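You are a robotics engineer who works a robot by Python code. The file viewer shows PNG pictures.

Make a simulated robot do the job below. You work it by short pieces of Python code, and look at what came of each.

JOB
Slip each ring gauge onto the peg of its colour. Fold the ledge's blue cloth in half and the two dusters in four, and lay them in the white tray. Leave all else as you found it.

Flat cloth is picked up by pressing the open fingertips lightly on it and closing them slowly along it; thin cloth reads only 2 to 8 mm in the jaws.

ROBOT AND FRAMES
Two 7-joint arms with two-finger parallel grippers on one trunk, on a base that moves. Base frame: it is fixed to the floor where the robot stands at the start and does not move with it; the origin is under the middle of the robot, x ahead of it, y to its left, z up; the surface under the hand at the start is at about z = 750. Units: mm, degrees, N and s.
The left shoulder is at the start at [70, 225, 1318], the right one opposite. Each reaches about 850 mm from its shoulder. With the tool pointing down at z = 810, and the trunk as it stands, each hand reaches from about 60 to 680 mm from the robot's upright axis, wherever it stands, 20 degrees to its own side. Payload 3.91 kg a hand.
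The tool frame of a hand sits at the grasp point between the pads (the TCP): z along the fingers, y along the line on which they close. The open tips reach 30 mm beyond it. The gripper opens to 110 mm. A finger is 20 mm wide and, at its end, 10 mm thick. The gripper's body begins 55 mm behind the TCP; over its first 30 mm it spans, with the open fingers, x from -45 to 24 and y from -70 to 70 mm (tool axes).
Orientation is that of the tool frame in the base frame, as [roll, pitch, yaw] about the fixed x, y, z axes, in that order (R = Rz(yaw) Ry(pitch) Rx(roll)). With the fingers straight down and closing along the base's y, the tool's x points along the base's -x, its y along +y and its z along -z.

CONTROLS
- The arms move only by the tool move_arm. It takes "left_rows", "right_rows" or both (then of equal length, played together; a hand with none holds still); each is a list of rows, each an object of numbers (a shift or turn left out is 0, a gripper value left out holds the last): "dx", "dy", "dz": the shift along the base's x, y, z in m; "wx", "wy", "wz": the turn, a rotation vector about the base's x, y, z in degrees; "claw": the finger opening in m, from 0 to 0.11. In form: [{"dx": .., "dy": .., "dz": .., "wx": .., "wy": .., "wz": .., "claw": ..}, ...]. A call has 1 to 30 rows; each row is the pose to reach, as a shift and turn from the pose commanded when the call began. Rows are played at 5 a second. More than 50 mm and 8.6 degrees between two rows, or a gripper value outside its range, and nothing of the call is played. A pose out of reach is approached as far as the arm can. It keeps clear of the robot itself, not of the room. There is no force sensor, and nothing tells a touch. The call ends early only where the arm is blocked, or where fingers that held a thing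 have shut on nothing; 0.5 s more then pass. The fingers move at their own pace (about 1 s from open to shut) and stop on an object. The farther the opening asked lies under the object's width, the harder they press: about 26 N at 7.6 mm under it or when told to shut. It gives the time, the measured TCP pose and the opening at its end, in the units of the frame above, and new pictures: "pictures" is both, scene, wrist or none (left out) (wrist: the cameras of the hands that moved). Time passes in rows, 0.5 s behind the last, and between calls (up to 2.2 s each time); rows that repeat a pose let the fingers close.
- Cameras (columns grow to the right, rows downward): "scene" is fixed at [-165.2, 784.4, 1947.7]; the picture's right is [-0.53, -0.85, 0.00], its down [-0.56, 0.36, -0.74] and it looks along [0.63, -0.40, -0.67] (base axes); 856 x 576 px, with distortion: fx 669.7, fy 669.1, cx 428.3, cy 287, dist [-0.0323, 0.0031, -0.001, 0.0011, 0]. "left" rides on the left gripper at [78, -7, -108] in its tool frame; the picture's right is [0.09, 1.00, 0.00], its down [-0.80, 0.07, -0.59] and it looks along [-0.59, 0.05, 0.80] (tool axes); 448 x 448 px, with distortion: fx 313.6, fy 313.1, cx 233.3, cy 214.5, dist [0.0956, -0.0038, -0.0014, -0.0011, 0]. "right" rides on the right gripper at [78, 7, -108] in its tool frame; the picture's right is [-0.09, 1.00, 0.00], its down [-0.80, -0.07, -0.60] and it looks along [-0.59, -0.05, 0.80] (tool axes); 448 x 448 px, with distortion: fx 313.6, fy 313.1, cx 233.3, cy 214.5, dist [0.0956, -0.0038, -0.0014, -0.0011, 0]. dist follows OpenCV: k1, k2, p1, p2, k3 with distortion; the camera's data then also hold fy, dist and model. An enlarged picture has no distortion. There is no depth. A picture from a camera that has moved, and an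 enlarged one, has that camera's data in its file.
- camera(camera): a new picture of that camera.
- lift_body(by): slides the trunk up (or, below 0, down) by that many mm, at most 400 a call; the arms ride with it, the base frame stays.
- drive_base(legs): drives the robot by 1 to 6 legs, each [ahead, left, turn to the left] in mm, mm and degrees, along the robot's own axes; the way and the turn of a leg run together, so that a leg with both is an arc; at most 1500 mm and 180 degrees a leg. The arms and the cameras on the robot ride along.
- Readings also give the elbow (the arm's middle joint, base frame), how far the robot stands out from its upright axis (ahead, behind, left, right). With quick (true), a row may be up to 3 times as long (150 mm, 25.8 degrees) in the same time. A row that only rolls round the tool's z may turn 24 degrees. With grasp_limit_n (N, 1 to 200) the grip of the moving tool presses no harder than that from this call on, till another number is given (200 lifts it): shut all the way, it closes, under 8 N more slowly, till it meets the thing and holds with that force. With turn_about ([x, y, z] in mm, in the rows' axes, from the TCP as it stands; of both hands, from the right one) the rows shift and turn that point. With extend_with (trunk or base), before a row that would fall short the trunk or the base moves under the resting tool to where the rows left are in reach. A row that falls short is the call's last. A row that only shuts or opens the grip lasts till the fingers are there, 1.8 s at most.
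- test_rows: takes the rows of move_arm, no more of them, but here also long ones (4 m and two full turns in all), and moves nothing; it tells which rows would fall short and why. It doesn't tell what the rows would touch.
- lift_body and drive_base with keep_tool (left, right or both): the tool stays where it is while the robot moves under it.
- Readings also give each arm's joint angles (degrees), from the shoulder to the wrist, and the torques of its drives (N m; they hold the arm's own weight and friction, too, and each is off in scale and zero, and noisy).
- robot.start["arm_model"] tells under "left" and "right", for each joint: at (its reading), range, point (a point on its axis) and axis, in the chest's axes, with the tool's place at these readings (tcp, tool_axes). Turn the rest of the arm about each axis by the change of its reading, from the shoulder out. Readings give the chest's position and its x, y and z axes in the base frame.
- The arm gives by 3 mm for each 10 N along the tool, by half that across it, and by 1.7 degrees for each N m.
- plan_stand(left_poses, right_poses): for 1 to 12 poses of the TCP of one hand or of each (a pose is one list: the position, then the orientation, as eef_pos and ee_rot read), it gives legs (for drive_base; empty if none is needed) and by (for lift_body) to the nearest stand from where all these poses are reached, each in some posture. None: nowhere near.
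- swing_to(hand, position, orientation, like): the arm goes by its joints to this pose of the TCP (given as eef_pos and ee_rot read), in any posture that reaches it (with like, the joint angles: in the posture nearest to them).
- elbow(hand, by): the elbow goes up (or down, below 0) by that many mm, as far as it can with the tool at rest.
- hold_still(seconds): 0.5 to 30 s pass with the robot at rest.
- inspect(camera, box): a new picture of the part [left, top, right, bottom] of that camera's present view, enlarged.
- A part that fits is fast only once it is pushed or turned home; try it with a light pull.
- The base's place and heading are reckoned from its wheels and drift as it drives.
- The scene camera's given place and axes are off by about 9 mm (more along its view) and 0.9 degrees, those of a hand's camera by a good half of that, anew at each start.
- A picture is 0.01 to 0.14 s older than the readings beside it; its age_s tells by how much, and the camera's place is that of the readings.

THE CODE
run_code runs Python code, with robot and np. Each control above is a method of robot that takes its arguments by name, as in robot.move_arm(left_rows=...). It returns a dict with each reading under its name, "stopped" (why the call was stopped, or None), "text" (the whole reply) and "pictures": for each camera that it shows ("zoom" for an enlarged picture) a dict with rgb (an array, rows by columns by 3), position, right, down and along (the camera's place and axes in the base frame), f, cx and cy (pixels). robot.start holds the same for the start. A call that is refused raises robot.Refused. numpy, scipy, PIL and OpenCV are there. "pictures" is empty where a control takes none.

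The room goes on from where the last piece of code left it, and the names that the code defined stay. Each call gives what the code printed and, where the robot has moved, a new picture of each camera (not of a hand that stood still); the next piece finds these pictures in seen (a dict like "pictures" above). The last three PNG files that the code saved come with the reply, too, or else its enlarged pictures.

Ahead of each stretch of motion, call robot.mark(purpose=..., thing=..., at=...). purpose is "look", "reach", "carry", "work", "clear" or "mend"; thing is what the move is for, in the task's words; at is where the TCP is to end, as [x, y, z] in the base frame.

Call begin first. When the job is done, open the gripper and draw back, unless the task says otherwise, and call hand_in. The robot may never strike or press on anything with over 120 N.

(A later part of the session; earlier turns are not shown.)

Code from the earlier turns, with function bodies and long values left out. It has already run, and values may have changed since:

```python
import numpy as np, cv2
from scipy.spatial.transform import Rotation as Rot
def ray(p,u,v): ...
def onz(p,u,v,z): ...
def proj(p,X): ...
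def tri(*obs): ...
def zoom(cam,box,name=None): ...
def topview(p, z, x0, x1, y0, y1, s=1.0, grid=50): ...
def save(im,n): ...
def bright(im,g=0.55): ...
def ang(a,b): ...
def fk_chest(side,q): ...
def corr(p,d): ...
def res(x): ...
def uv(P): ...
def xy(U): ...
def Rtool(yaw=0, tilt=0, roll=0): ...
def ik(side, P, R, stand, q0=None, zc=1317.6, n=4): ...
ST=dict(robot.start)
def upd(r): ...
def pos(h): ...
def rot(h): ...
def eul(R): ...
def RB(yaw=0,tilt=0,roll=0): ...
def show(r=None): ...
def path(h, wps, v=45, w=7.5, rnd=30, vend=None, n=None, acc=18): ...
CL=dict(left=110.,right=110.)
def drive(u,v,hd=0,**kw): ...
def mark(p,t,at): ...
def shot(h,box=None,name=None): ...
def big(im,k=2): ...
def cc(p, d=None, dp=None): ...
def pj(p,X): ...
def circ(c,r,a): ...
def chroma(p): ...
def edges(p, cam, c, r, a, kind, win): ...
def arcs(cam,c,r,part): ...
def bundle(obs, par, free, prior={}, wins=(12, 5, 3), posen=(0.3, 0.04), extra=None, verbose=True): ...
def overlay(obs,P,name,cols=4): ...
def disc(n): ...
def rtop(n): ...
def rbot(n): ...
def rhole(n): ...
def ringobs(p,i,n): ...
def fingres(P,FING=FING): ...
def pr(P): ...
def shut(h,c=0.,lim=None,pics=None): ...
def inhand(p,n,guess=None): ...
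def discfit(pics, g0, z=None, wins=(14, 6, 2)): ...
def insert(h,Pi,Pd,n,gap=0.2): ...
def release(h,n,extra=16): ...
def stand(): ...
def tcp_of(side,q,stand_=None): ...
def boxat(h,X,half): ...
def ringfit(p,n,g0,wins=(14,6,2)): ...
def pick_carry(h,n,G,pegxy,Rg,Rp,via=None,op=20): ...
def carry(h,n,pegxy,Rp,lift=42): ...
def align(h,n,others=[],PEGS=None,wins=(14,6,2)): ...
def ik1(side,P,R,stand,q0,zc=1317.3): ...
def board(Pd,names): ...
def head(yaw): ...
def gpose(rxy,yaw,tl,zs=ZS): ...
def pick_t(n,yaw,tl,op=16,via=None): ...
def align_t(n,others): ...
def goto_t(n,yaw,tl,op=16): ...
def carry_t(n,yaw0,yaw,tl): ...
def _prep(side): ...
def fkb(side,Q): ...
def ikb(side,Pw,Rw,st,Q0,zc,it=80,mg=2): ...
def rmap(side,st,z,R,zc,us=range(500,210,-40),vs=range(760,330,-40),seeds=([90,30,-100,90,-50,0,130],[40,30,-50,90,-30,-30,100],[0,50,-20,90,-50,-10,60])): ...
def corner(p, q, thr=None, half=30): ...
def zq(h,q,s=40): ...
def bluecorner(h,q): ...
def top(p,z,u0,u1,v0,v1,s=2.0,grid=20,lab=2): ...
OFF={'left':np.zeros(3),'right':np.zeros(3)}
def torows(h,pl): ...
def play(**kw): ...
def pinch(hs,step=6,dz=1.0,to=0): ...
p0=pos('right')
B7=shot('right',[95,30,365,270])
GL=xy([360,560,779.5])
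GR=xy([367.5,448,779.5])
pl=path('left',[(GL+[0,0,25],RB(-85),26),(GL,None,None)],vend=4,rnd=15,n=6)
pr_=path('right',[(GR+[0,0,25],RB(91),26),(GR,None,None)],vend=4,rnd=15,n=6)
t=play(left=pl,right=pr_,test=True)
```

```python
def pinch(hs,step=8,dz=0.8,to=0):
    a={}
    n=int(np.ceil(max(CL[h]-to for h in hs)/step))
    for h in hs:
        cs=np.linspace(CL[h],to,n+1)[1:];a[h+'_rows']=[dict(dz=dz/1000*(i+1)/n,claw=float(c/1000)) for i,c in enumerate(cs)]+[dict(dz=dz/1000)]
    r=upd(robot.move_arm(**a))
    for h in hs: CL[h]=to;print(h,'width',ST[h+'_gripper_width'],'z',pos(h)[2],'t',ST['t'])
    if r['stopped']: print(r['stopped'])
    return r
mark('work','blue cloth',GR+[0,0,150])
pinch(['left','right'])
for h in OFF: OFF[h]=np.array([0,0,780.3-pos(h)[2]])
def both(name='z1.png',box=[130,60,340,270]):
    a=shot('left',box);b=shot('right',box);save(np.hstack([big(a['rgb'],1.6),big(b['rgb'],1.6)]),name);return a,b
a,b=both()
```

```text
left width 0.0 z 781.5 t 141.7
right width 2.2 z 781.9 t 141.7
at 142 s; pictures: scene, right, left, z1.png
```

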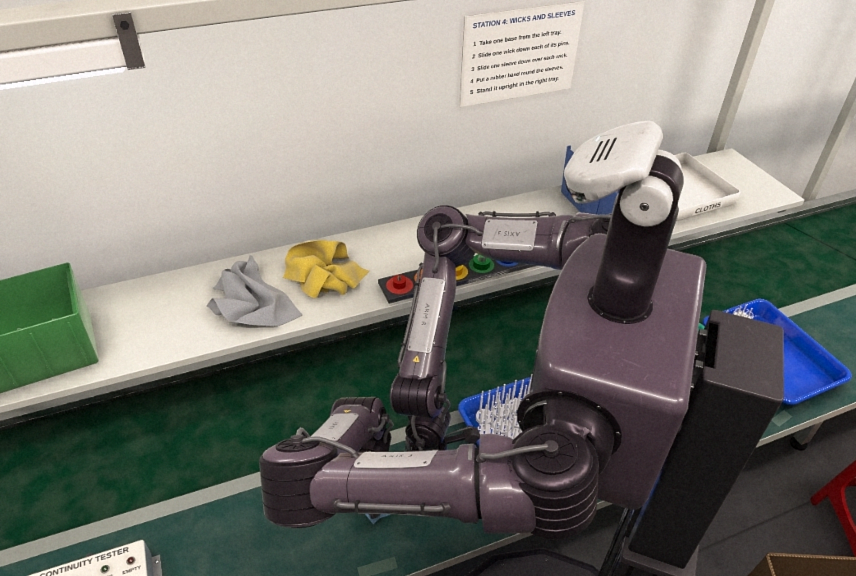

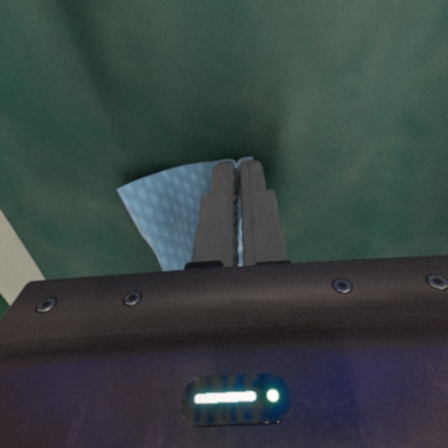

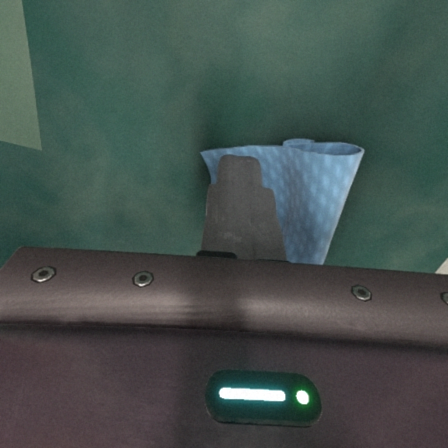

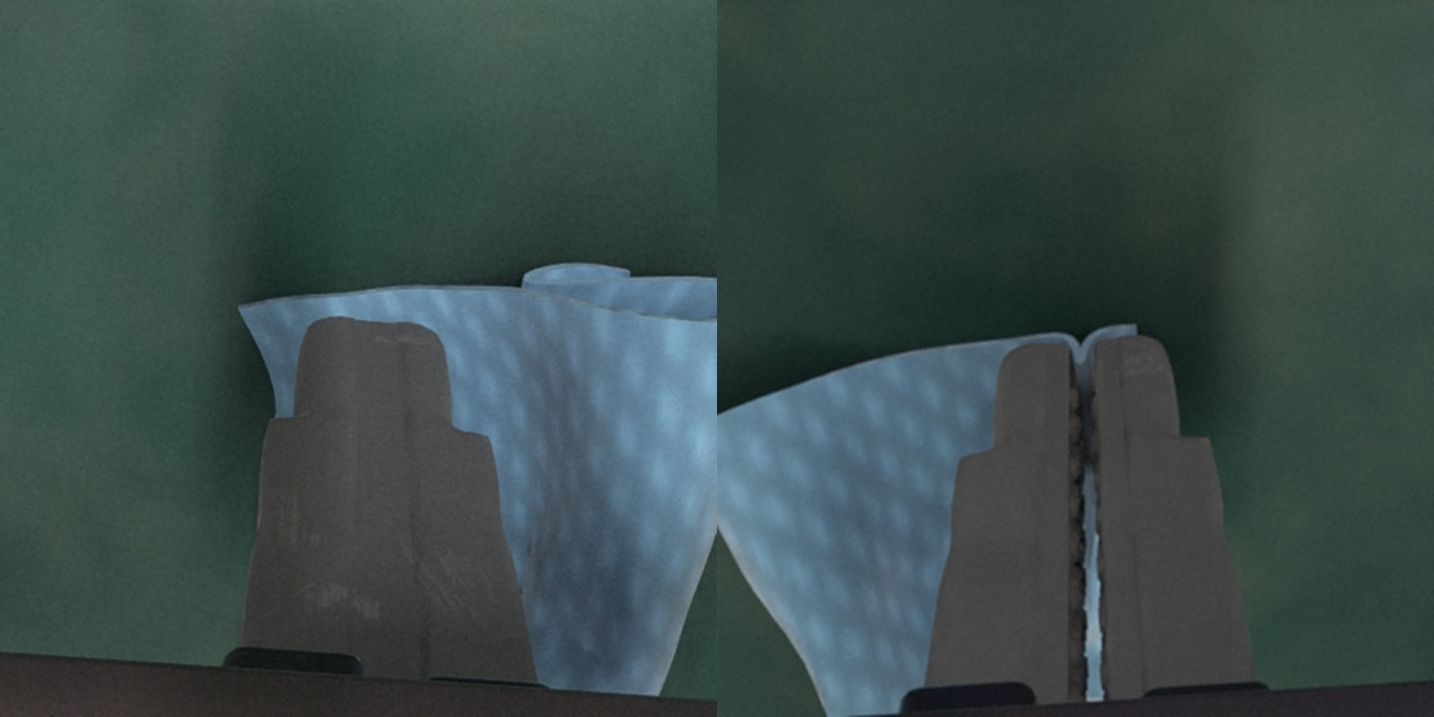

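```python
mark('mend','blue cloth',GL)
GL=xy([361,560,778]);p0=pos('left');R_=rot('left')
pl=[(p0+[0,0,8],R_,0),(p0+[0,0,12],R_,29),(GL+[0,0,15],R_,29),(GL+[0,0,12],R_,29),(GL+[0,0,6],R_,29),(GL,R_,29)]
play(left=pl);print(pos('left')-GL)
a=shot('left',[130,60,340,270])
pinch(['left'],step=4.2,dz=0.1);OFF['left']=np.array([0,0,778.1-pos('left')[2]])
b=shot('left',[130,60,340,270]);save(np.hstack([big(a['rgb'],1.6),big(b['rgb'],1.6)]),'z1.png')
```

```text
left uvz [361.  560.6 782.3] rpy [179.9  -0.3  85.4] w 28.8 q [  81.   18. -124.   95.  -53.  -12.   34.] el [ 174.  694. 1218.]
right uvz [367.5 448.5 781.9] rpy [-179.9    0.1  -98.8] w 2.2 q [  80.    5. -126.   99.  -54.  -16.  138.] el [ 571.  328. 1210.]
t 143.2 base uv [148.8 227.1] 46.2 chest z 1276.0 stopped None
[0.2 0.6 4.3]
left width 2.0 z 781.4 t 146.8
at 147 s; pictures: scene, z1.png
```

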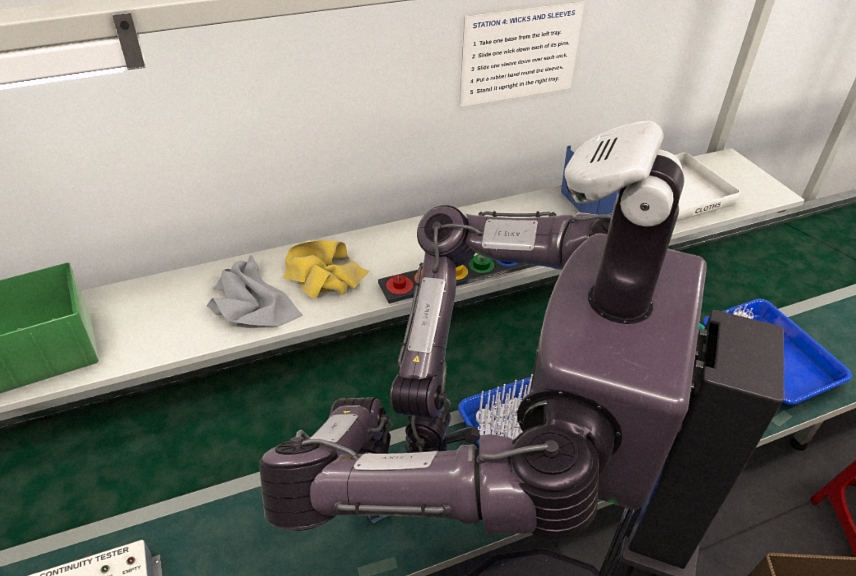

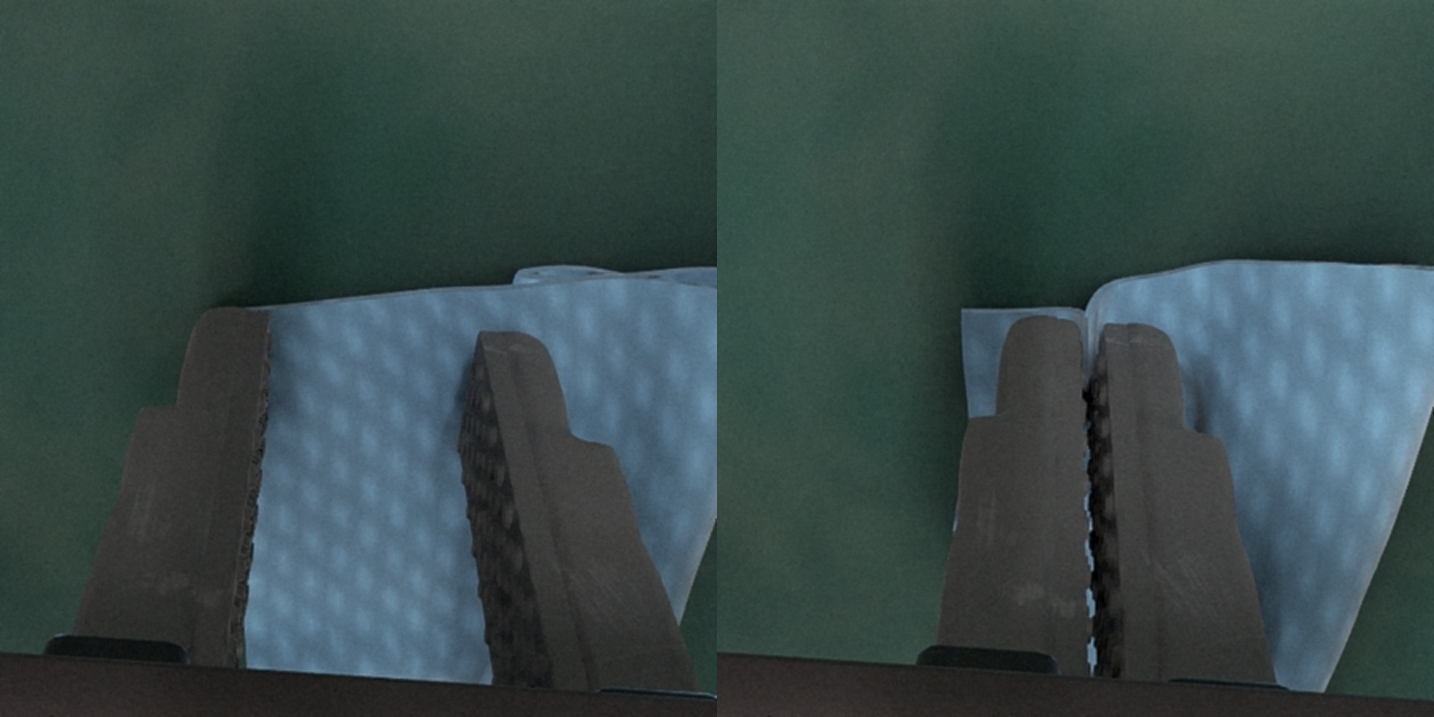

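```python
def two(wl,wr,v=30,vend=None,rnd=25,n=None,test=True,quiet=False,**kw):
    a=path('left',wl,v=v,vend=vend,rnd=rnd);b=path('right',wr,v=v,vend=vend,rnd=rnd);N=n or max(len(a),len(b))
    a=path('left',wl,v=v,vend=vend,rnd=rnd,n=N);b=path('right',wr,v=v,vend=vend,rnd=rnd,n=N)
    if test:
        t=play(left=a,right=b,test=True)
        if 'every row' not in t['text']: return None
    return play(left=a,right=b,quiet=quiet,**kw)
mark('work','blue cloth',xy([400,448,925]))
r=two([(xy([375,563,840]),RB(-89,3),None),(xy([400,566,925]),RB(-90,5),None)],[(xy([378,446,840]),RB(90,3),None),(xy([400,445,925]),RB(90,5),None)],v=25)
a,b=both(box=[60,20,400,300])
s=zoom('scene',[320,380,480,540],'z2.png')
```

```text
7 rows: every row is in reach
left uvz [399.2 565.6 925.2] rpy [-179.9    5.    80.4] w 2.0 q [  96.   22. -114.  103.  -65.    5.   34.] el [ 160.  707. 1299.]
right uvz [400.6 444.  924.8] rpy [179.8   5.1 -99.9] w 2.2 q [  98.   19. -116.  122.  -63.  -10.  146.] el [ 617.  277. 1309.]
t 148.7 base uv [148.8 227.1] 46.2 chest z 1275.2 stopped None
at 150 s; pictures: scene, right, left, z1.png, z2.png
```

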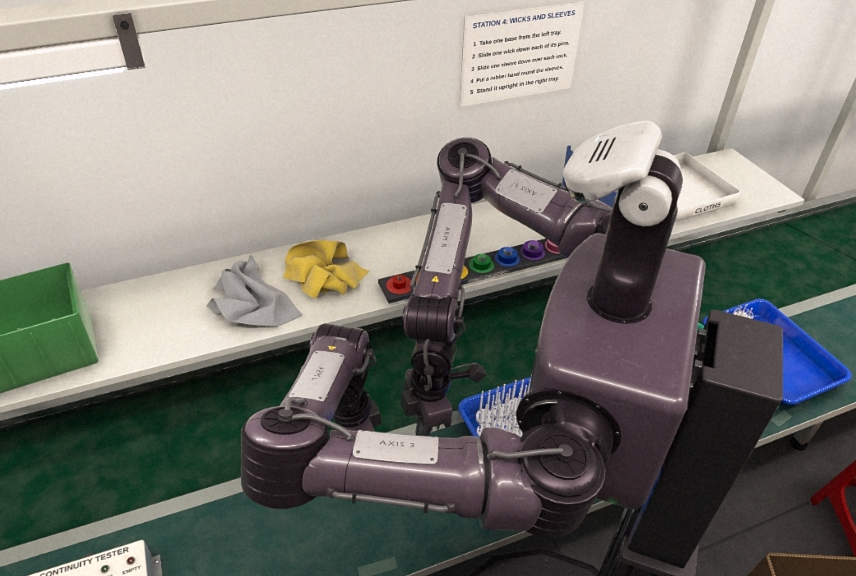

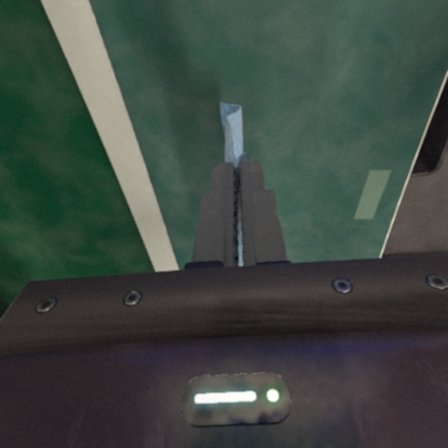

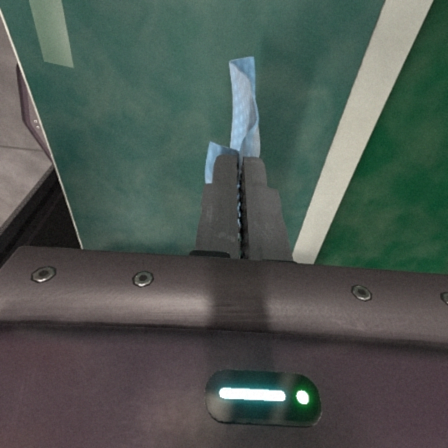

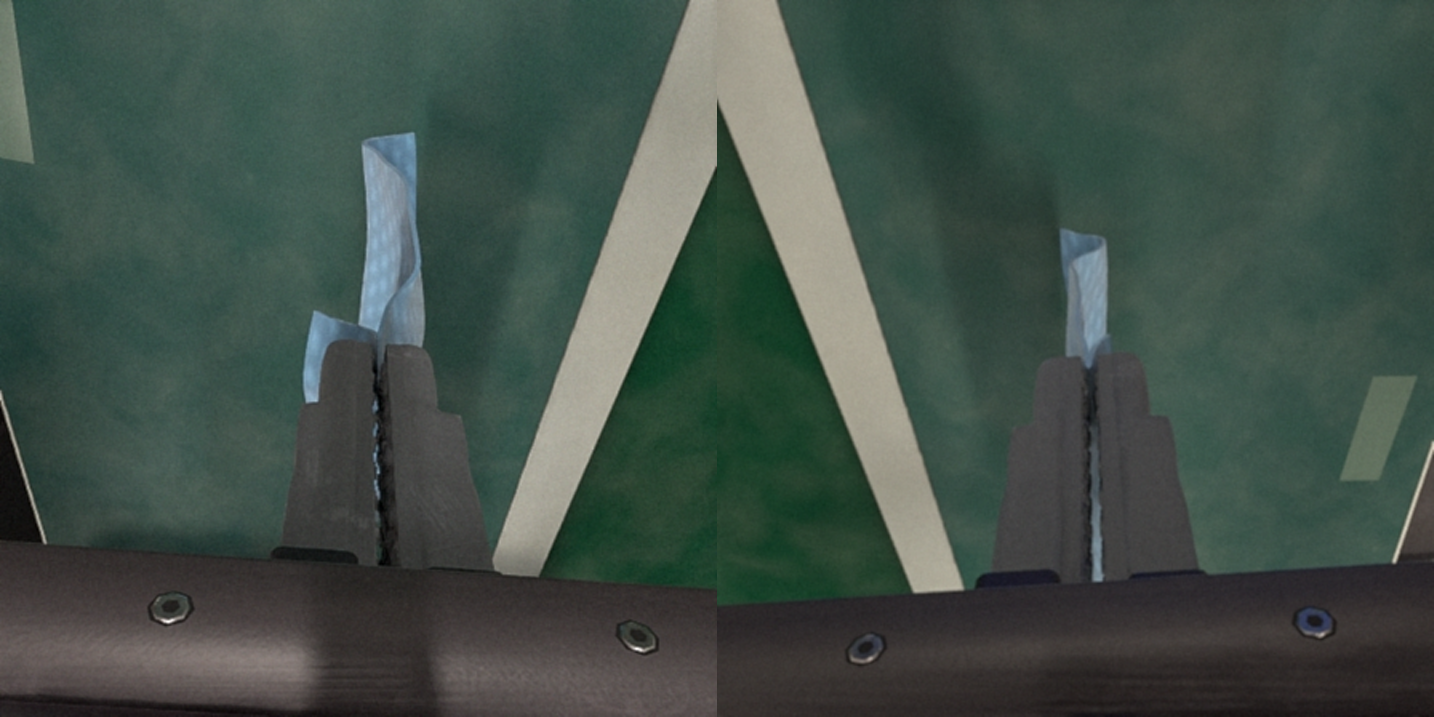

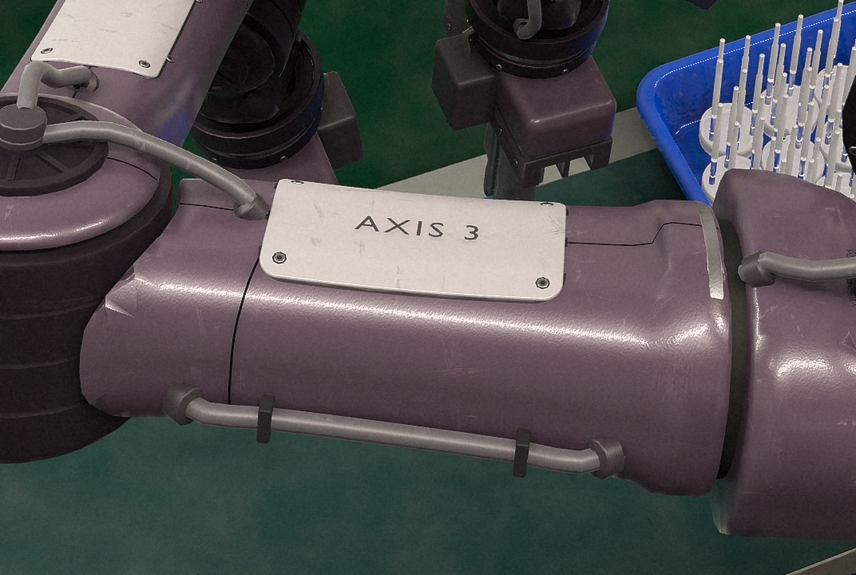

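```python
def Rlean(yaw,lu,lv):
    # hand heading yaw; fingers point lu degrees toward +u and lv degrees toward +v (bench frame)
    return Rot.from_euler('y',-lu,degrees=True).as_matrix()@Rot.from_euler('x',lv,degrees=True).as_matrix()@Rtool(yaw)
def RL(yaw,lu=0,lv=0): return Rot.from_euler('z',-9.8,degrees=True).as_matrix()@Rlean(yaw,lu,lv)
print(Rlean(90,20,10)[:,2].round(2).tolist())
us=[660,700,740,780,820];zs=[1340,1280,1220,1150,1075]
def tmap(side,st,v,R,zc,q0):
    Pw=np.array([[u,v,z] for z in zs for u in us]);e,Q,_=ikb(side,Pw,R,st,q0,zc)
    return [' '.join('%3.0f'%x for x in row) for row in e.reshape(len(zs),len(us))]
for st in [(160,-40,-25),(160,-40,-15),(160,-90,-18)]:
  for zc in [1340,1430]:
    for lu in [10,25]:
        print(st,zc,lu)
        for a,b in zip(tmap('left',st,-308,Rlean(-90,lu,12),zc,[110,0,-115,70,-70,25,90]),tmap('right',st,-431,Rlean(90,lu,15),zc,[110,20,-125,60,-70,25,30])): print('   ',a,' | ',b)
```

```text
[0.34, 0.17, -0.93]
(160, -40, -25) 1340 10
     35  44  56  73  90  |    0   7  55  66 268
     22  30  41  55  72  |    0   0  12  61 103
     12  21  30  44  61  |    0   0   0  30 245
      5  13  23  36  54  |    0   0   0  21  80
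      2  11  22 152  52  |    0   0   0  19 185
(160, -40, -25) 1340 25
     24  33  35  43  55  |    0   0   0   0  27
     13  16  26  32  43  |    0   0   0   0   8
      5   8  14  23  35  |    0   0   0   0   0
      1   3   8  18  30  |    0   0   0   0   0
      0   1   7   0  30  |    0   0   0   0   0
(160, -40, -25) 1430 10
     17  25  35  49  66  |    0   0   4  62  65
      9  17  27  40  57  |    0   0   0  25  73
      4  12  22  35  53  |    0   0   0  19 143
      2  11  22  35 142  |    0   0   0  21 105
      6  17  28  41  59  |    0   0   0  43 135
(160, -40, -25) 1430 25
      9  12  18  27  38  |    0   0   0   0   2
      3   5  11  20  32  |    0   0   0   0   0
      0   2   7  17  29  |    0   0   0   0   0
      0   1   7   0  31  |    0   0   0   0   1
      0   0   0  27  39  |    0   0   0   0  20
(160, -40, -15) 1340 10
     70  76  85  96 110  |    0   0  15  35 177
     57  66  77  87 100  |    0   0   0  20  74
     49  57  73  81  93  |    0   0   0   1  35
     43  52  72  78  89  |    0   0   0   0  26
     42  50  73  79  90  |    0   0   0   0  20
(160, -40, -15) 1340 25
     54  60  68  84  91  |    0   0   0   0   0
     46  51  58  78  80  |    0   0   0   0   0
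     41  44  51  36  44  |    0   0   0   0   0
     37  40  46  26  78  |    0   0   0   0   0
     36  38  11  23  90  |    0   0   0   0   0
(160, -40, -15) 1430 10
     52  61  75  84  96  |    0   0   0   7  53
     46  54  72  80  91  |    0   0   0   0  36
     43  51  72  78  89  |    0   0   0   0  23
     42  50  73  80  90  |    0   0   0   0  19
     44  32  78  85  96  |    0   0   0   0  30
(160, -40, -15) 1430 25
     43  47  54  63  75  |    0   0   0   0   0
     39  42  48  32  43  |    0   0   0   0   0
     37  39  45  24  78  |    0   0   0   0   0
     36  37  11  24  67  |    0   0   0   0   0
      0   5  15  55  92  |    0   0   0   0   0
(160, -90, -18) 1340 10
     31  40  50  63  79  |    0   0   3  33  56
     18  27  37  50  66  |    0   0   0   7  60
      8  17  28  41  56  |    0   0   0   0  35
      2  10  22  35  49  |    0   0   0   0  16
      0   8  20  34  48  |    0   0   0   0  15
(160, -90, -18) 1340 25
     16  21  29  40  52  |    0   0   0   0   0
      6  11  18  27  40  |    0   0   0   0   0
      0   4  10  19  34  |    0   0   0   0   0
      0   0   4  14  30  |    0   0   0   0   0
      0   0   2   0  31  |    0   0   0   0   0
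(160, -90, -18) 1430 10
     12  26  33  45  60  |    0   0   0   1  37
      5  13  25  37  52  |    0   0   0   0  22
      0   9  21  34  49  |    0   0   0   0  14
      0   8  20  34  49  |    0   0   0   0  15
      2  12  29  39  55  |    0   0   0   0  39
(160, -90, -18) 1430 25
      3   7  13  23  36  |    0   0   0   0   0
      0   1   7  16  31  |    0   0   0   0   0
      0   0   3  13  30  |    0   0   0   0   0
      0   0   2   0  31  |    0   0   0   0   0
      0   0   0   0   0  |    0   0   0   0   0
at 150 s; pictures: none, as the robot has not moved
```

```python
us=[670,730,790];zs=[1330,1220,1080]
Pl=np.array([[u,-308,z] for z in zs for u in us]);Pr_=np.array([[u,-431,z] for z in zs for u in us])
out=[]
for ub in [160,185]:
 for vb in [-20,-60,-100]:
  for hd in [-25,-32,-40,-48]:
   for zc in [1330,1400]:
    for lu in [15,30]:
     st=(ub,vb,hd)
     el=np.minimum(ikb('left',Pl,Rlean(-90,lu,10),st,[110,0,-115,70,-70,25,90],zc,it=50,mg=1)[0],ikb('left',Pl,Rlean(-90,lu,10),st,[105,-10,-110,50,-70,30,100],zc,it=50,mg=1)[0])
     er=ikb('right',Pr_,Rlean(90,lu,15),st,[110,20,-125,60,-70,25,30],zc,it=50,mg=1)[0]
     out.append((round(max(el.max(),er.max())),round(max(el[3:].max(),er[3:].max())),st,zc,lu,el.round().tolist(),er.round().tolist()))
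for o in sorted(out,key=lambda o:o[0])[:14]: print(o)
print()
for o in sorted([o for o in out if o[2][0]==160 and o[2][1]>=-60],key=lambda o:o[1])[:8]: print(o)
```

```text
(0, 0, (160, -60, -32), 1400, 30, [0.0, 0.0, 0.0, 0.0, 0.0, 0.0, 0.0, 0.0, 0.0], [0.0, 0.0, 0.0, 0.0, 0.0, 0.0, 0.0, 0.0, 0.0])
(0, 0, (160, -100, -25), 1400, 30, [0.0, 0.0, 0.0, 0.0, 0.0, 0.0, 0.0, 0.0, 0.0], [0.0, 0.0, 0.0, 0.0, 0.0, 0.0, 0.0, 0.0, 0.0])
(0, 0, (160, -100, -32), 1330, 30, [0.0, 0.0, 0.0, 0.0, 0.0, 0.0, 0.0, 0.0, 0.0], [0.0, 0.0, 0.0, 0.0, 0.0, 0.0, 0.0, 0.0, 0.0])
(0, 0, (160, -100, -32), 1400, 30, [0.0, 0.0, 0.0, 0.0, 0.0, 0.0, 0.0, 0.0, 0.0], [0.0, 0.0, 0.0, 0.0, 0.0, 0.0, 0.0, 0.0, 0.0])
(0, 0, (185, -60, -25), 1400, 30, [0.0, 0.0, 0.0, 0.0, 0.0, 0.0, 0.0, 0.0, 0.0], [0.0, 0.0, 0.0, 0.0, 0.0, 0.0, 0.0, 0.0, 0.0])
(0, 0, (185, -60, -32), 1400, 30, [0.0, 0.0, 0.0, 0.0, 0.0, 0.0, 0.0, 0.0, 0.0], [0.0, 0.0, 0.0, 0.0, 0.0, 0.0, 0.0, 0.0, 0.0])
(0, 0, (185, -60, -40), 1330, 30, [0.0, 0.0, 0.0, 0.0, 0.0, 0.0, 0.0, 0.0, 0.0], [0.0, 0.0, 0.0, 0.0, 0.0, 0.0, 0.0, 0.0, 0.0])
(0, 0, (185, -60, -40), 1400, 30, [0.0, 0.0, 0.0, 0.0, 0.0, 0.0, 0.0, 0.0, 0.0], [0.0, 0.0, 0.0, 0.0, 0.0, 0.0, 0.0, 0.0, 0.0])
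(0, 0, (185, -100, -25), 1330, 30, [0.0, 0.0, 0.0, 0.0, 0.0, 0.0, 0.0, 0.0, 0.0], [0.0, 0.0, 0.0, 0.0, 0.0, 0.0, 0.0, 0.0, 0.0])
(0, 0, (185, -100, -25), 1400, 30, [0.0, 0.0, 0.0, 0.0, 0.0, 0.0, 0.0, 0.0, 0.0], [0.0, 0.0, 0.0, 0.0, 0.0, 0.0, 0.0, 0.0, 0.0])
(0, 0, (185, -100, -32), 1330, 30, [0.0, 0.0, 0.0, 0.0, 0.0, 0.0, 0.0, 0.0, 0.0], [0.0, 0.0, 0.0, 0.0, 0.0, 0.0, 0.0, 0.0, 0.0])
(0, 0, (185, -100, -32), 1400, 30, [0.0, 0.0, 0.0, 0.0, 0.0, 0.0, 0.0, 0.0, 0.0], [0.0, 0.0, 0.0, 0.0, 0.0, 0.0, 0.0, 0.0, 0.0])
(0, 0, (185, -100, -40), 1330, 30, [0.0, 0.0, 0.0, 0.0, 0.0, 0.0, 0.0, 0.0, 0.0], [0.0, 0.0, 0.0, 0.0, 0.0, 0.0, 0.0, 0.0, 0.0])
(0, 0, (185, -100, -40), 1400, 30, [0.0, 0.0, 0.0, 0.0, 0.0, 0.0, 0.0, 0.0, 0.0], [0.0, 0.0, 0.0, 0.0, 0.0, 0.0, 0.0, 0.0, 0.0])

(7, 0, (160, -60, -32), 1330, 30, [0.0, 0.0, 7.0, 0.0, 0.0, 0.0, 0.0, 0.0, 0.0], [0.0, 0.0, 0.0, 0.0, 0.0, 0.0, 0.0, 0.0, 0.0])
(0, 0, (160, -60, -32), 1400, 30, [0.0, 0.0, 0.0, 0.0, 0.0, 0.0, 0.0, 0.0, 0.0], [0.0, 0.0, 0.0, 0.0, 0.0, 0.0, 0.0, 0.0, 0.0])
(52, 1, (160, -20, -32), 1330, 30, [2.0, 14.0, 52.0, 0.0, 0.0, 1.0, 0.0, 0.0, 0.0], [0.0, 0.0, 4.0, 0.0, 0.0, 0.0, 0.0, 0.0, 0.0])
(20, 1, (160, -20, -32), 1400, 30, [0.0, 0.0, 20.0, 0.0, 0.0, 0.0, 0.0, 0.0, 0.0], [0.0, 0.0, 0.0, 0.0, 0.0, 0.0, 0.0, 0.0, 1.0])
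(20, 1, (160, -60, -25), 1330, 30, [1.0, 7.0, 20.0, 0.0, 0.0, 1.0, 0.0, 0.0, 0.0], [0.0, 0.0, 0.0, 0.0, 0.0, 0.0, 0.0, 0.0, 0.0])
(7, 1, (160, -60, -25), 1400, 30, [0.0, 0.0, 7.0, 0.0, 0.0, 0.0, 0.0, 0.0, 1.0], [0.0, 0.0, 0.0, 0.0, 0.0, 0.0, 0.0, 0.0, 0.0])
(50, 11, (160, -60, -40), 1330, 30, [0.0, 0.0, 1.0, 0.0, 0.0, 0.0, 0.0, 0.0, 0.0], [0.0, 0.0, 50.0, 0.0, 0.0, 4.0, 0.0, 0.0, 11.0])
(35, 17, (160, -60, -25), 1400, 15, [0.0, 10.0, 35.0, 0.0, 0.0, 16.0, 0.0, 0.0, 17.0], [0.0, 0.0, 17.0, 0.0, 0.0, 0.0, 0.0, 0.0, 5.0])
at 150 s; pictures: none, as the robot has not moved
```

```python
def Rz(a): return Rot.from_euler('z',a,degrees=True).as_matrix()
def pairpose(k,frame='base'):
    # k: u,v,z of the fingertips' midpoint, facing angle, separation, forward lean, side lean L, side lean R (fingers toward the pair's left), dzL
    u,v,z,a,sep,lu,lvl,lvr=k[:8];dz=k[8] if len(k)>8 else 0;out=[]
    for s,yaw,lv in[(1,-90,lvl),(-1,90,lvr)]:
        R=Rz(a)@Rlean(yaw,lu,lv);tip=np.array([u,v,z+s*dz/2])+Rz(a)@[0,s*sep/2,0];P=tip-30*R[:,2]
        out.append((xy(P),Rz(-9.8)@R) if frame=='base' else (P,R))
    return out
def pairstate():
    tl=uv(pos('left')+30*rot('left')[:,2]);tr=uv(pos('right')+30*rot('right')[:,2]);c=(tl+tr)/2;d=tl-tr;a=np.degrees(np.arctan2(-d[0],d[1]))
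    zl=Rz(-a)@uv(rot('left')[:,2]);zr=Rz(-a)@uv(rot('right')[:,2])
    return np.array([*c,a,np.hypot(d[0],d[1]),np.degrees(np.arctan2(zl[0]+zr[0],-zl[2]-zr[2])),np.degrees(np.arcsin(zl[1])),np.degrees(np.arcsin(zr[1])),d[2]])
def pairpath(keys,v=30,w=6,vend=8,rnd=20,k0=None):
    K=[pairstate() if k0 is None else np.array(k0,float)]
    for k in keys: K.append(np.r_[k,K[-1][len(k):]].astype(float))
    K=np.array(K);D=np.diff(K,axis=0)
    L=np.maximum(np.linalg.norm(D[:,:3],axis=1)+np.abs(D[:,3])*np.radians(K[1:,4]/2)*0.5+np.abs(D[:,4])/2,np.sqrt(D[:,3]**2+D[:,5]**2+np.maximum(D[:,6]**2,D[:,7]**2))*v/w);s=np.r_[0,np.cumsum(np.maximum(L,1e-3))];tot=s[-1]
    lin=lambda t:np.array([np.interp(t,s,K[:,j]) for j in range(K.shape[1])])
    def at(t):
        for i in range(1,len(s)-1):
            d=min(rnd,L[i-1]/2,L[i]/2)
            if d>0.5 and abs(t-s[i])<d:
                a=(t-s[i]+d)/(2*d);return (1-a)**2*lin(s[i]-d)+2*a*(1-a)*K[i]+a*a*lin(s[i]+d)
        return lin(t)
    ss=np.linspace(0,tot,400);vel=np.minimum(v,np.minimum(np.sqrt(min(v,8)**2+16*ss),np.sqrt(min(v,vend)**2+12*(tot-ss))))
    tt=np.r_[0,np.cumsum(np.diff(ss)/(0.5*(vel[1:]+vel[:-1])))];N=max(1,int(np.ceil(tt[-1])))
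    return [at(t) for t in np.minimum(np.interp(np.linspace(0,tt[-1],N+1)[1:],tt,ss),tot)]
def pairgo(keys,test_only=False,**kw):
    ks=pairpath(keys,**kw);pp=[pairpose(k) for k in ks]
    a=[(p[0][0],p[0][1],CL['left']) for p in pp];b=[(p[1][0],p[1][1],CL['right']) for p in pp]
    t=play(left=a,right=b,test=True)
    if test_only or 'every row' not in t['text']: return None
    r=play(left=a,right=b);print('pair',pairstate());return r
def pairsim(ks,st,zc,ql,qr):
    E=[]
    for k in ks:
        (Pl,Rl),(Pr,Rr)=pairpose(k,'bench')
        el,Q,_=ikb('left',[Pl],Rl,st,ql,zc,it=25,mg=1);ql=Q[0];er,Q,_=ikb('right',[Pr],Rr,st,qr,zc,it=25,mg=1);qr=Q[0];E.append((round(el[0]),round(er[0])))
    return E,ql,qr
k0=pairstate();print(k0)
st=stand();kc=[st[0]+330*np.cos(np.radians(st[2])),st[1]+330*np.sin(np.radians(st[2])),905,st[2],122,10,0,8,0]
E,ql,qr=pairsim(pairpath([kc]),st,1276,ST['left_joint angles'],ST['right_joint angles']);print(E,ql,qr)
st2=(172,-60,-32);k1=[st2[0]+330*np.cos(np.radians(-32)),st2[1]+330*np.sin(np.radians(-32)),1030,-32,122,10,0,8,0]
ks=pairpath([[550,-330,1160,-15,122,25,10,15],[640,-368,1215,0,122,28,18,22],[737,-368,1165,0,122,28,18,22],[665,-368,1095,0,122,25,18,22],[707,-368,1050,0,122,18,18,22]],k0=k1)
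E,ql,qr=pairsim(ks,st2,1401,ql,qr);print(E,ql,qr)
```

```text
[399.8 504.8 895.1   0.7 116.4  -0.1  -5.    5.1   0.4]
[(0, 0), (0, 0), (0, 0), (0, 0), (0, 0), (0, 0), (0, 0), (0, 0), (0, 0), (0, 0), (0, 0)] [  92.9   22.8 -111.   126.7  -74.3  -19.2  102.4] [ 105.1   25.7 -124.7  131.3  -53.3  -18.1   97.3]
[(0, 0), (0, 0), (0, 0), (0, 0), (0, 0), (0, 0), (0, 0), (0, 0), (0, 0), (0, 0), (0, 0), (0, 0), (0, 0), (0, 0), (0, 0), (0, 0), (0, 0), (0, 0), (0, 0), (0, 0), (0, 0), (0, 0)] [ 101.   -18.9 -146.    51.1  -70.5   31.   101.5] [  95.2   11.5 -128.2   53.7  -32.7   39.7   27.3]
at 150 s; pictures: none, as the robot has not moved
```

```python
mark('carry','blue cloth',xy([707,-368,1078]))
kc[4]=121
if pairgo([kc],v=35,w=7):
    r=upd(robot.lift_body(by=125));show()
    r=drive(172,-60,-32);print(pairstate())
    a,b=both(box=[60,20,400,300])
```

```text
10 rows: every row is in reach
left uvz [329.9 504.3 934.2] rpy [170.4  -0.1 126. ] w 2.0 q [  97.   21. -114.  128.  -71.  -17.  104.] el [ 168.  702. 1303.]
right uvz [419.3 417.3 934.7] rpy [-169.9    7.9  -52.3] w 2.2 q [ 105.   26. -124.  132.  -54.  -19.   98.] el [ 632.  237. 1335.]
t 152.9 base uv [148.8 227.1] 46.2 chest z 1275.1 stopped None
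pair [376.6 465.9 905.   45.8 120.6   9.8   0.1   8.1  -0.8]
left uvz [ 330.1  504.8 1058.5] rpy [170.4  -0.1 126. ] w 2.0 q [  97.   21. -114.  128.  -71.  -17.  104.] el [ 168.  702. 1427.]
right uvz [ 419.8  417.8 1058.8] rpy [-169.9    7.9  -52.3] w 2.2 q [ 105.   26. -124.  132.  -54.  -19.   98.] el [ 632.  238. 1460.]
t 155.2 base uv [148.8 227.1] 46.2 chest z 1399.7 stopped None
left uvz [ 474.1 -167.3 1059.3] rpy [169.9  -0.1  47.3] w 2.0 q [  97.   20. -114.  128.  -72.  -18.  105.] el [ 637.   27. 1427.]
right uvz [ 405.6 -271.3 1059.7] rpy [-169.8    7.8 -131.4] w 2.0 q [ 105.   26. -124.  132.  -54.  -19.   98.] el [ 268. -514. 1461.]
t 159.3 base uv [168.4 -43.4] -32.8 chest z 1399.7 stopped None
[ 445.4 -220.4 1030.1  -33.4  120.4   10.1    0.2    8.    -0.7]
at 160 s; pictures: scene, right, left, z1.png
```

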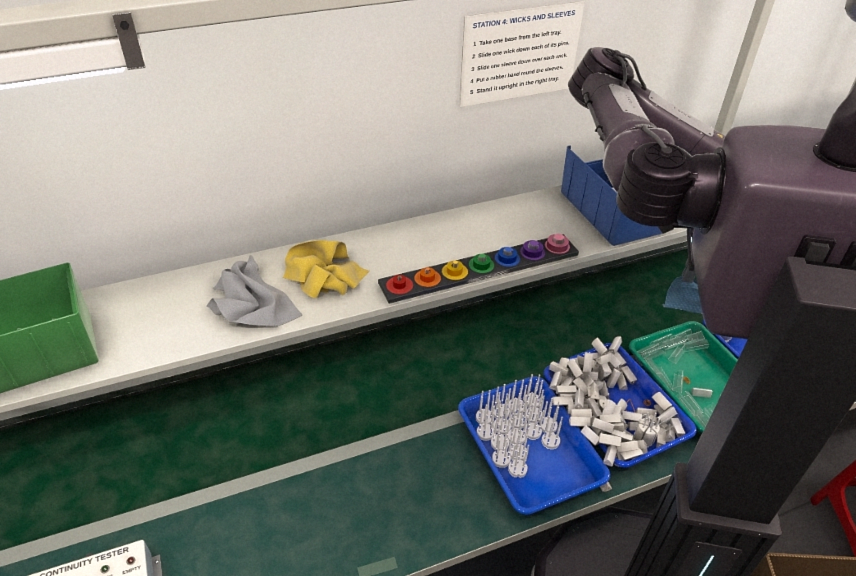

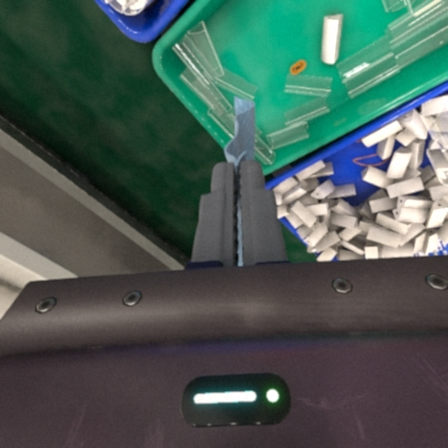

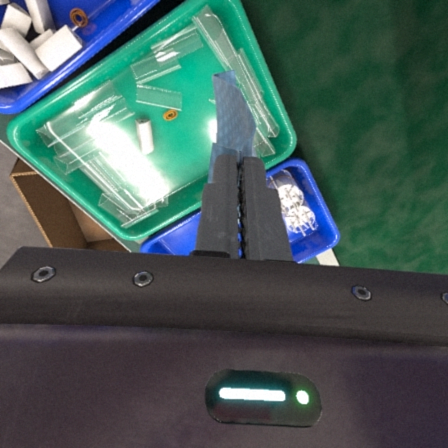

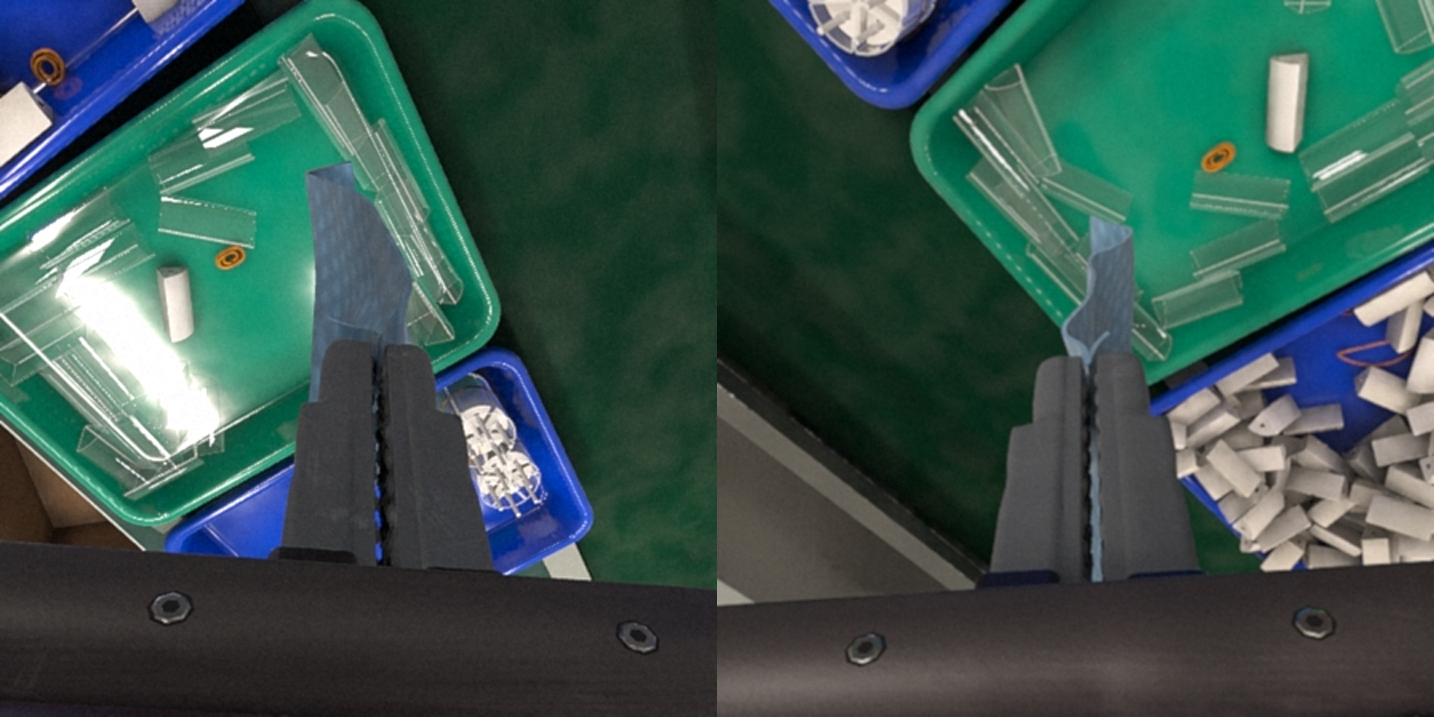

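```python
r=pairgo([[535,-320,1160,-15,121,24,10,15,0],[640,-366,1212,0,121,28,15,20],[725,-366,1200,0,121,28,16,20]],v=40,w=7)
if r:
    a,b=both(box=[0,0,448,300]);TL=shot('left');TR=shot('right')
```

```text
15 rows: every row is in reach
left uvz [ 712.1 -314.9 1224.9] rpy [150.9 -14.2  87.9] w 2.0 q [ 121.  -17. -140.   60.  -78.   31.  100.] el [ 507. -112. 1530.]
right uvz [ 711.6 -437.3 1224.3] rpy [-150.5   17.7  -90. ] w 2.0 q [ 110.   20. -120.   66.  -38.   36.   27.] el [ 290. -489. 1488.]
t 164.1 base uv [168.4 -43.4] -32.9 chest z 1399.5 stopped None
pair [ 725.3 -366.7 1199.5   -0.4  120.4   27.9   16.3   20.3    0.1]
at 165 s; pictures: scene, right, left, z1.png
```

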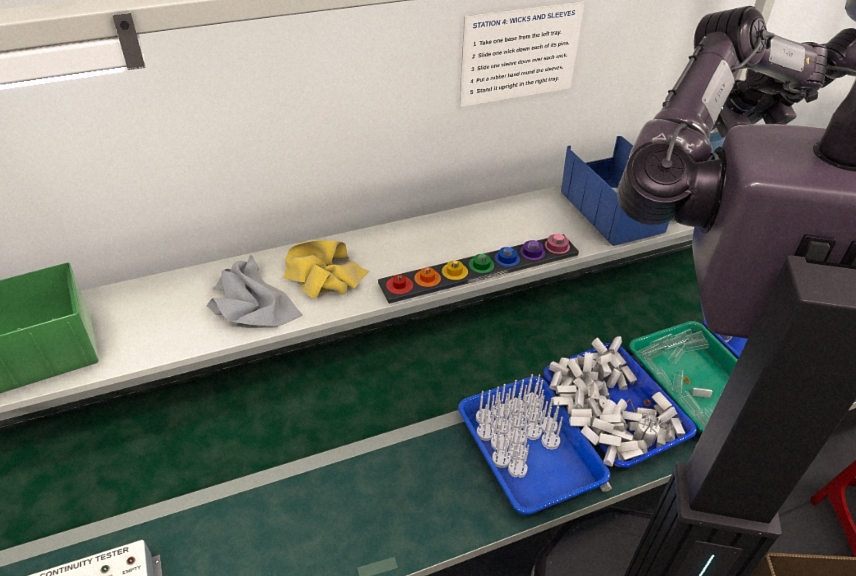

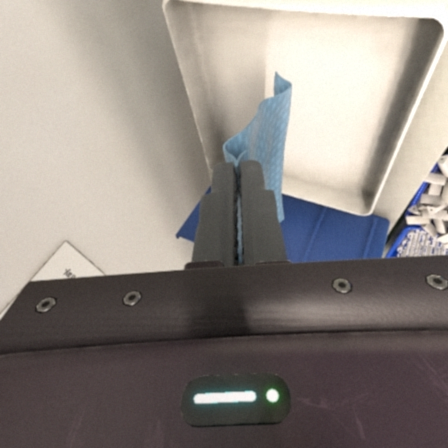

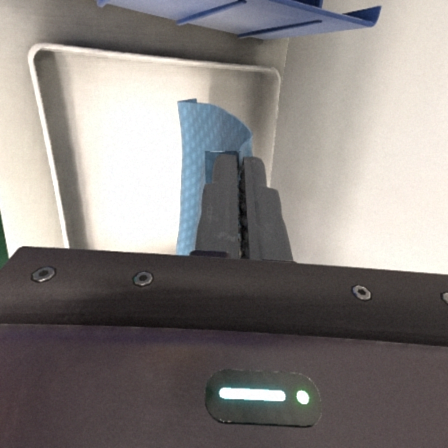

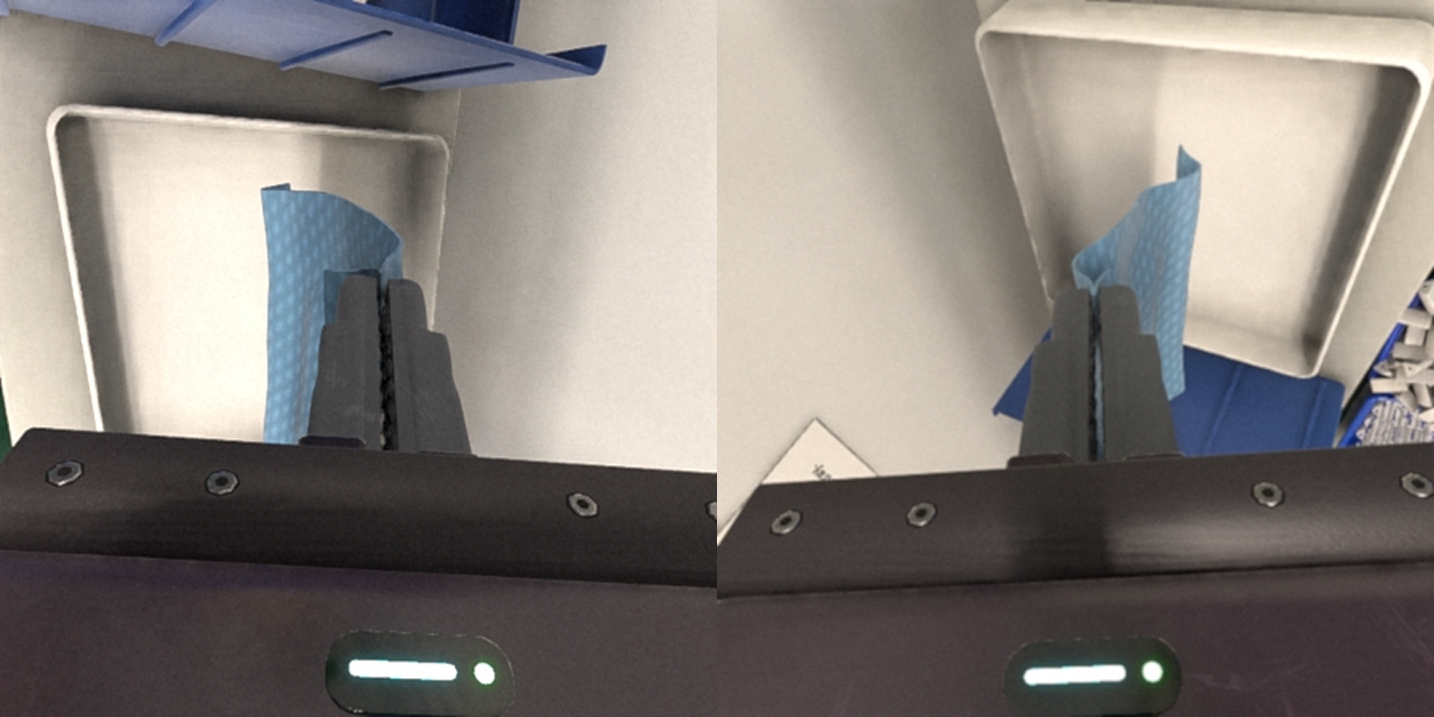

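```python
cl,cr=cc(TL),cc(TR)
X,e=tri((cl,31,46),(cr,370,214));print('FL rim',uv(X),e)
for n,c,q in [('FL',cl,(31,46)),('BL',cl,(282,70)),('F',cl,(67,246)),('BR',cr,(164,2)),('FR',cr,(447,20)),('FL',cr,(370,214))]: print(n,uv(onz(c,*q,1071)))
X,e=tri((cl,378,23),(cr,177,236));print('bin back top',uv(X),e)
for q in [(150,0),(250,14),(370,25)]: print('bin rim',uv(onz(cl,*q,1168)))
for q in [(178,101),(196,99)]:
    X,e=tri((cl,*q),(cr,283,219));print('bottom L',uv(X),e)
print('right bottom',[uv(onz(cr,276,72,z)).round() .tolist() for z in [1070,1080,1090]])
save(np.hstack([top(TL,1071,620,900,-480,-200,2.5),top(TR,1071,620,900,-480,-200,2.5)]),'z1.png')
a=shot('left',[160,80,270,190]);b=shot('right',[205,60,315,230]);save(np.hstack([big(a['rgb'],1.6),big(b['rgb'],1.6)]),'z2.png')
```

```text
FL rim [ 647.6 -254.7 1065.2] [0.6, 0.6]
FL [ 646.9 -255.  1071. ]
BL [ 842.4 -244.1 1071. ]
F [ 652.2 -394.1 1071. ]
BR [ 852.2 -438.1 1071. ]
FR [ 660.3 -448.9 1071. ]
FL [ 648.8 -262.3 1071. ]
bin back top [ 848.7 -218.1 1160.1] [0.1, 0.1]
bin rim [ 691.7 -235.3 1168. ]
bin rim [ 743.1 -230.8 1168. ]
bin rim [ 832.3 -222.4 1168. ]
bottom L [ 724.9 -276.  1119.8] [1.7, 1.7]
bottom L [ 730.6 -274.  1121.1] [4.2, 4.2]
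right bottom [[759.0, -401.0, 1070.0], [755.0, -408.0, 1080.0], [751.0, -415.0, 1090.0]]
at 165 s; pictures: z1.png, z2.png
```

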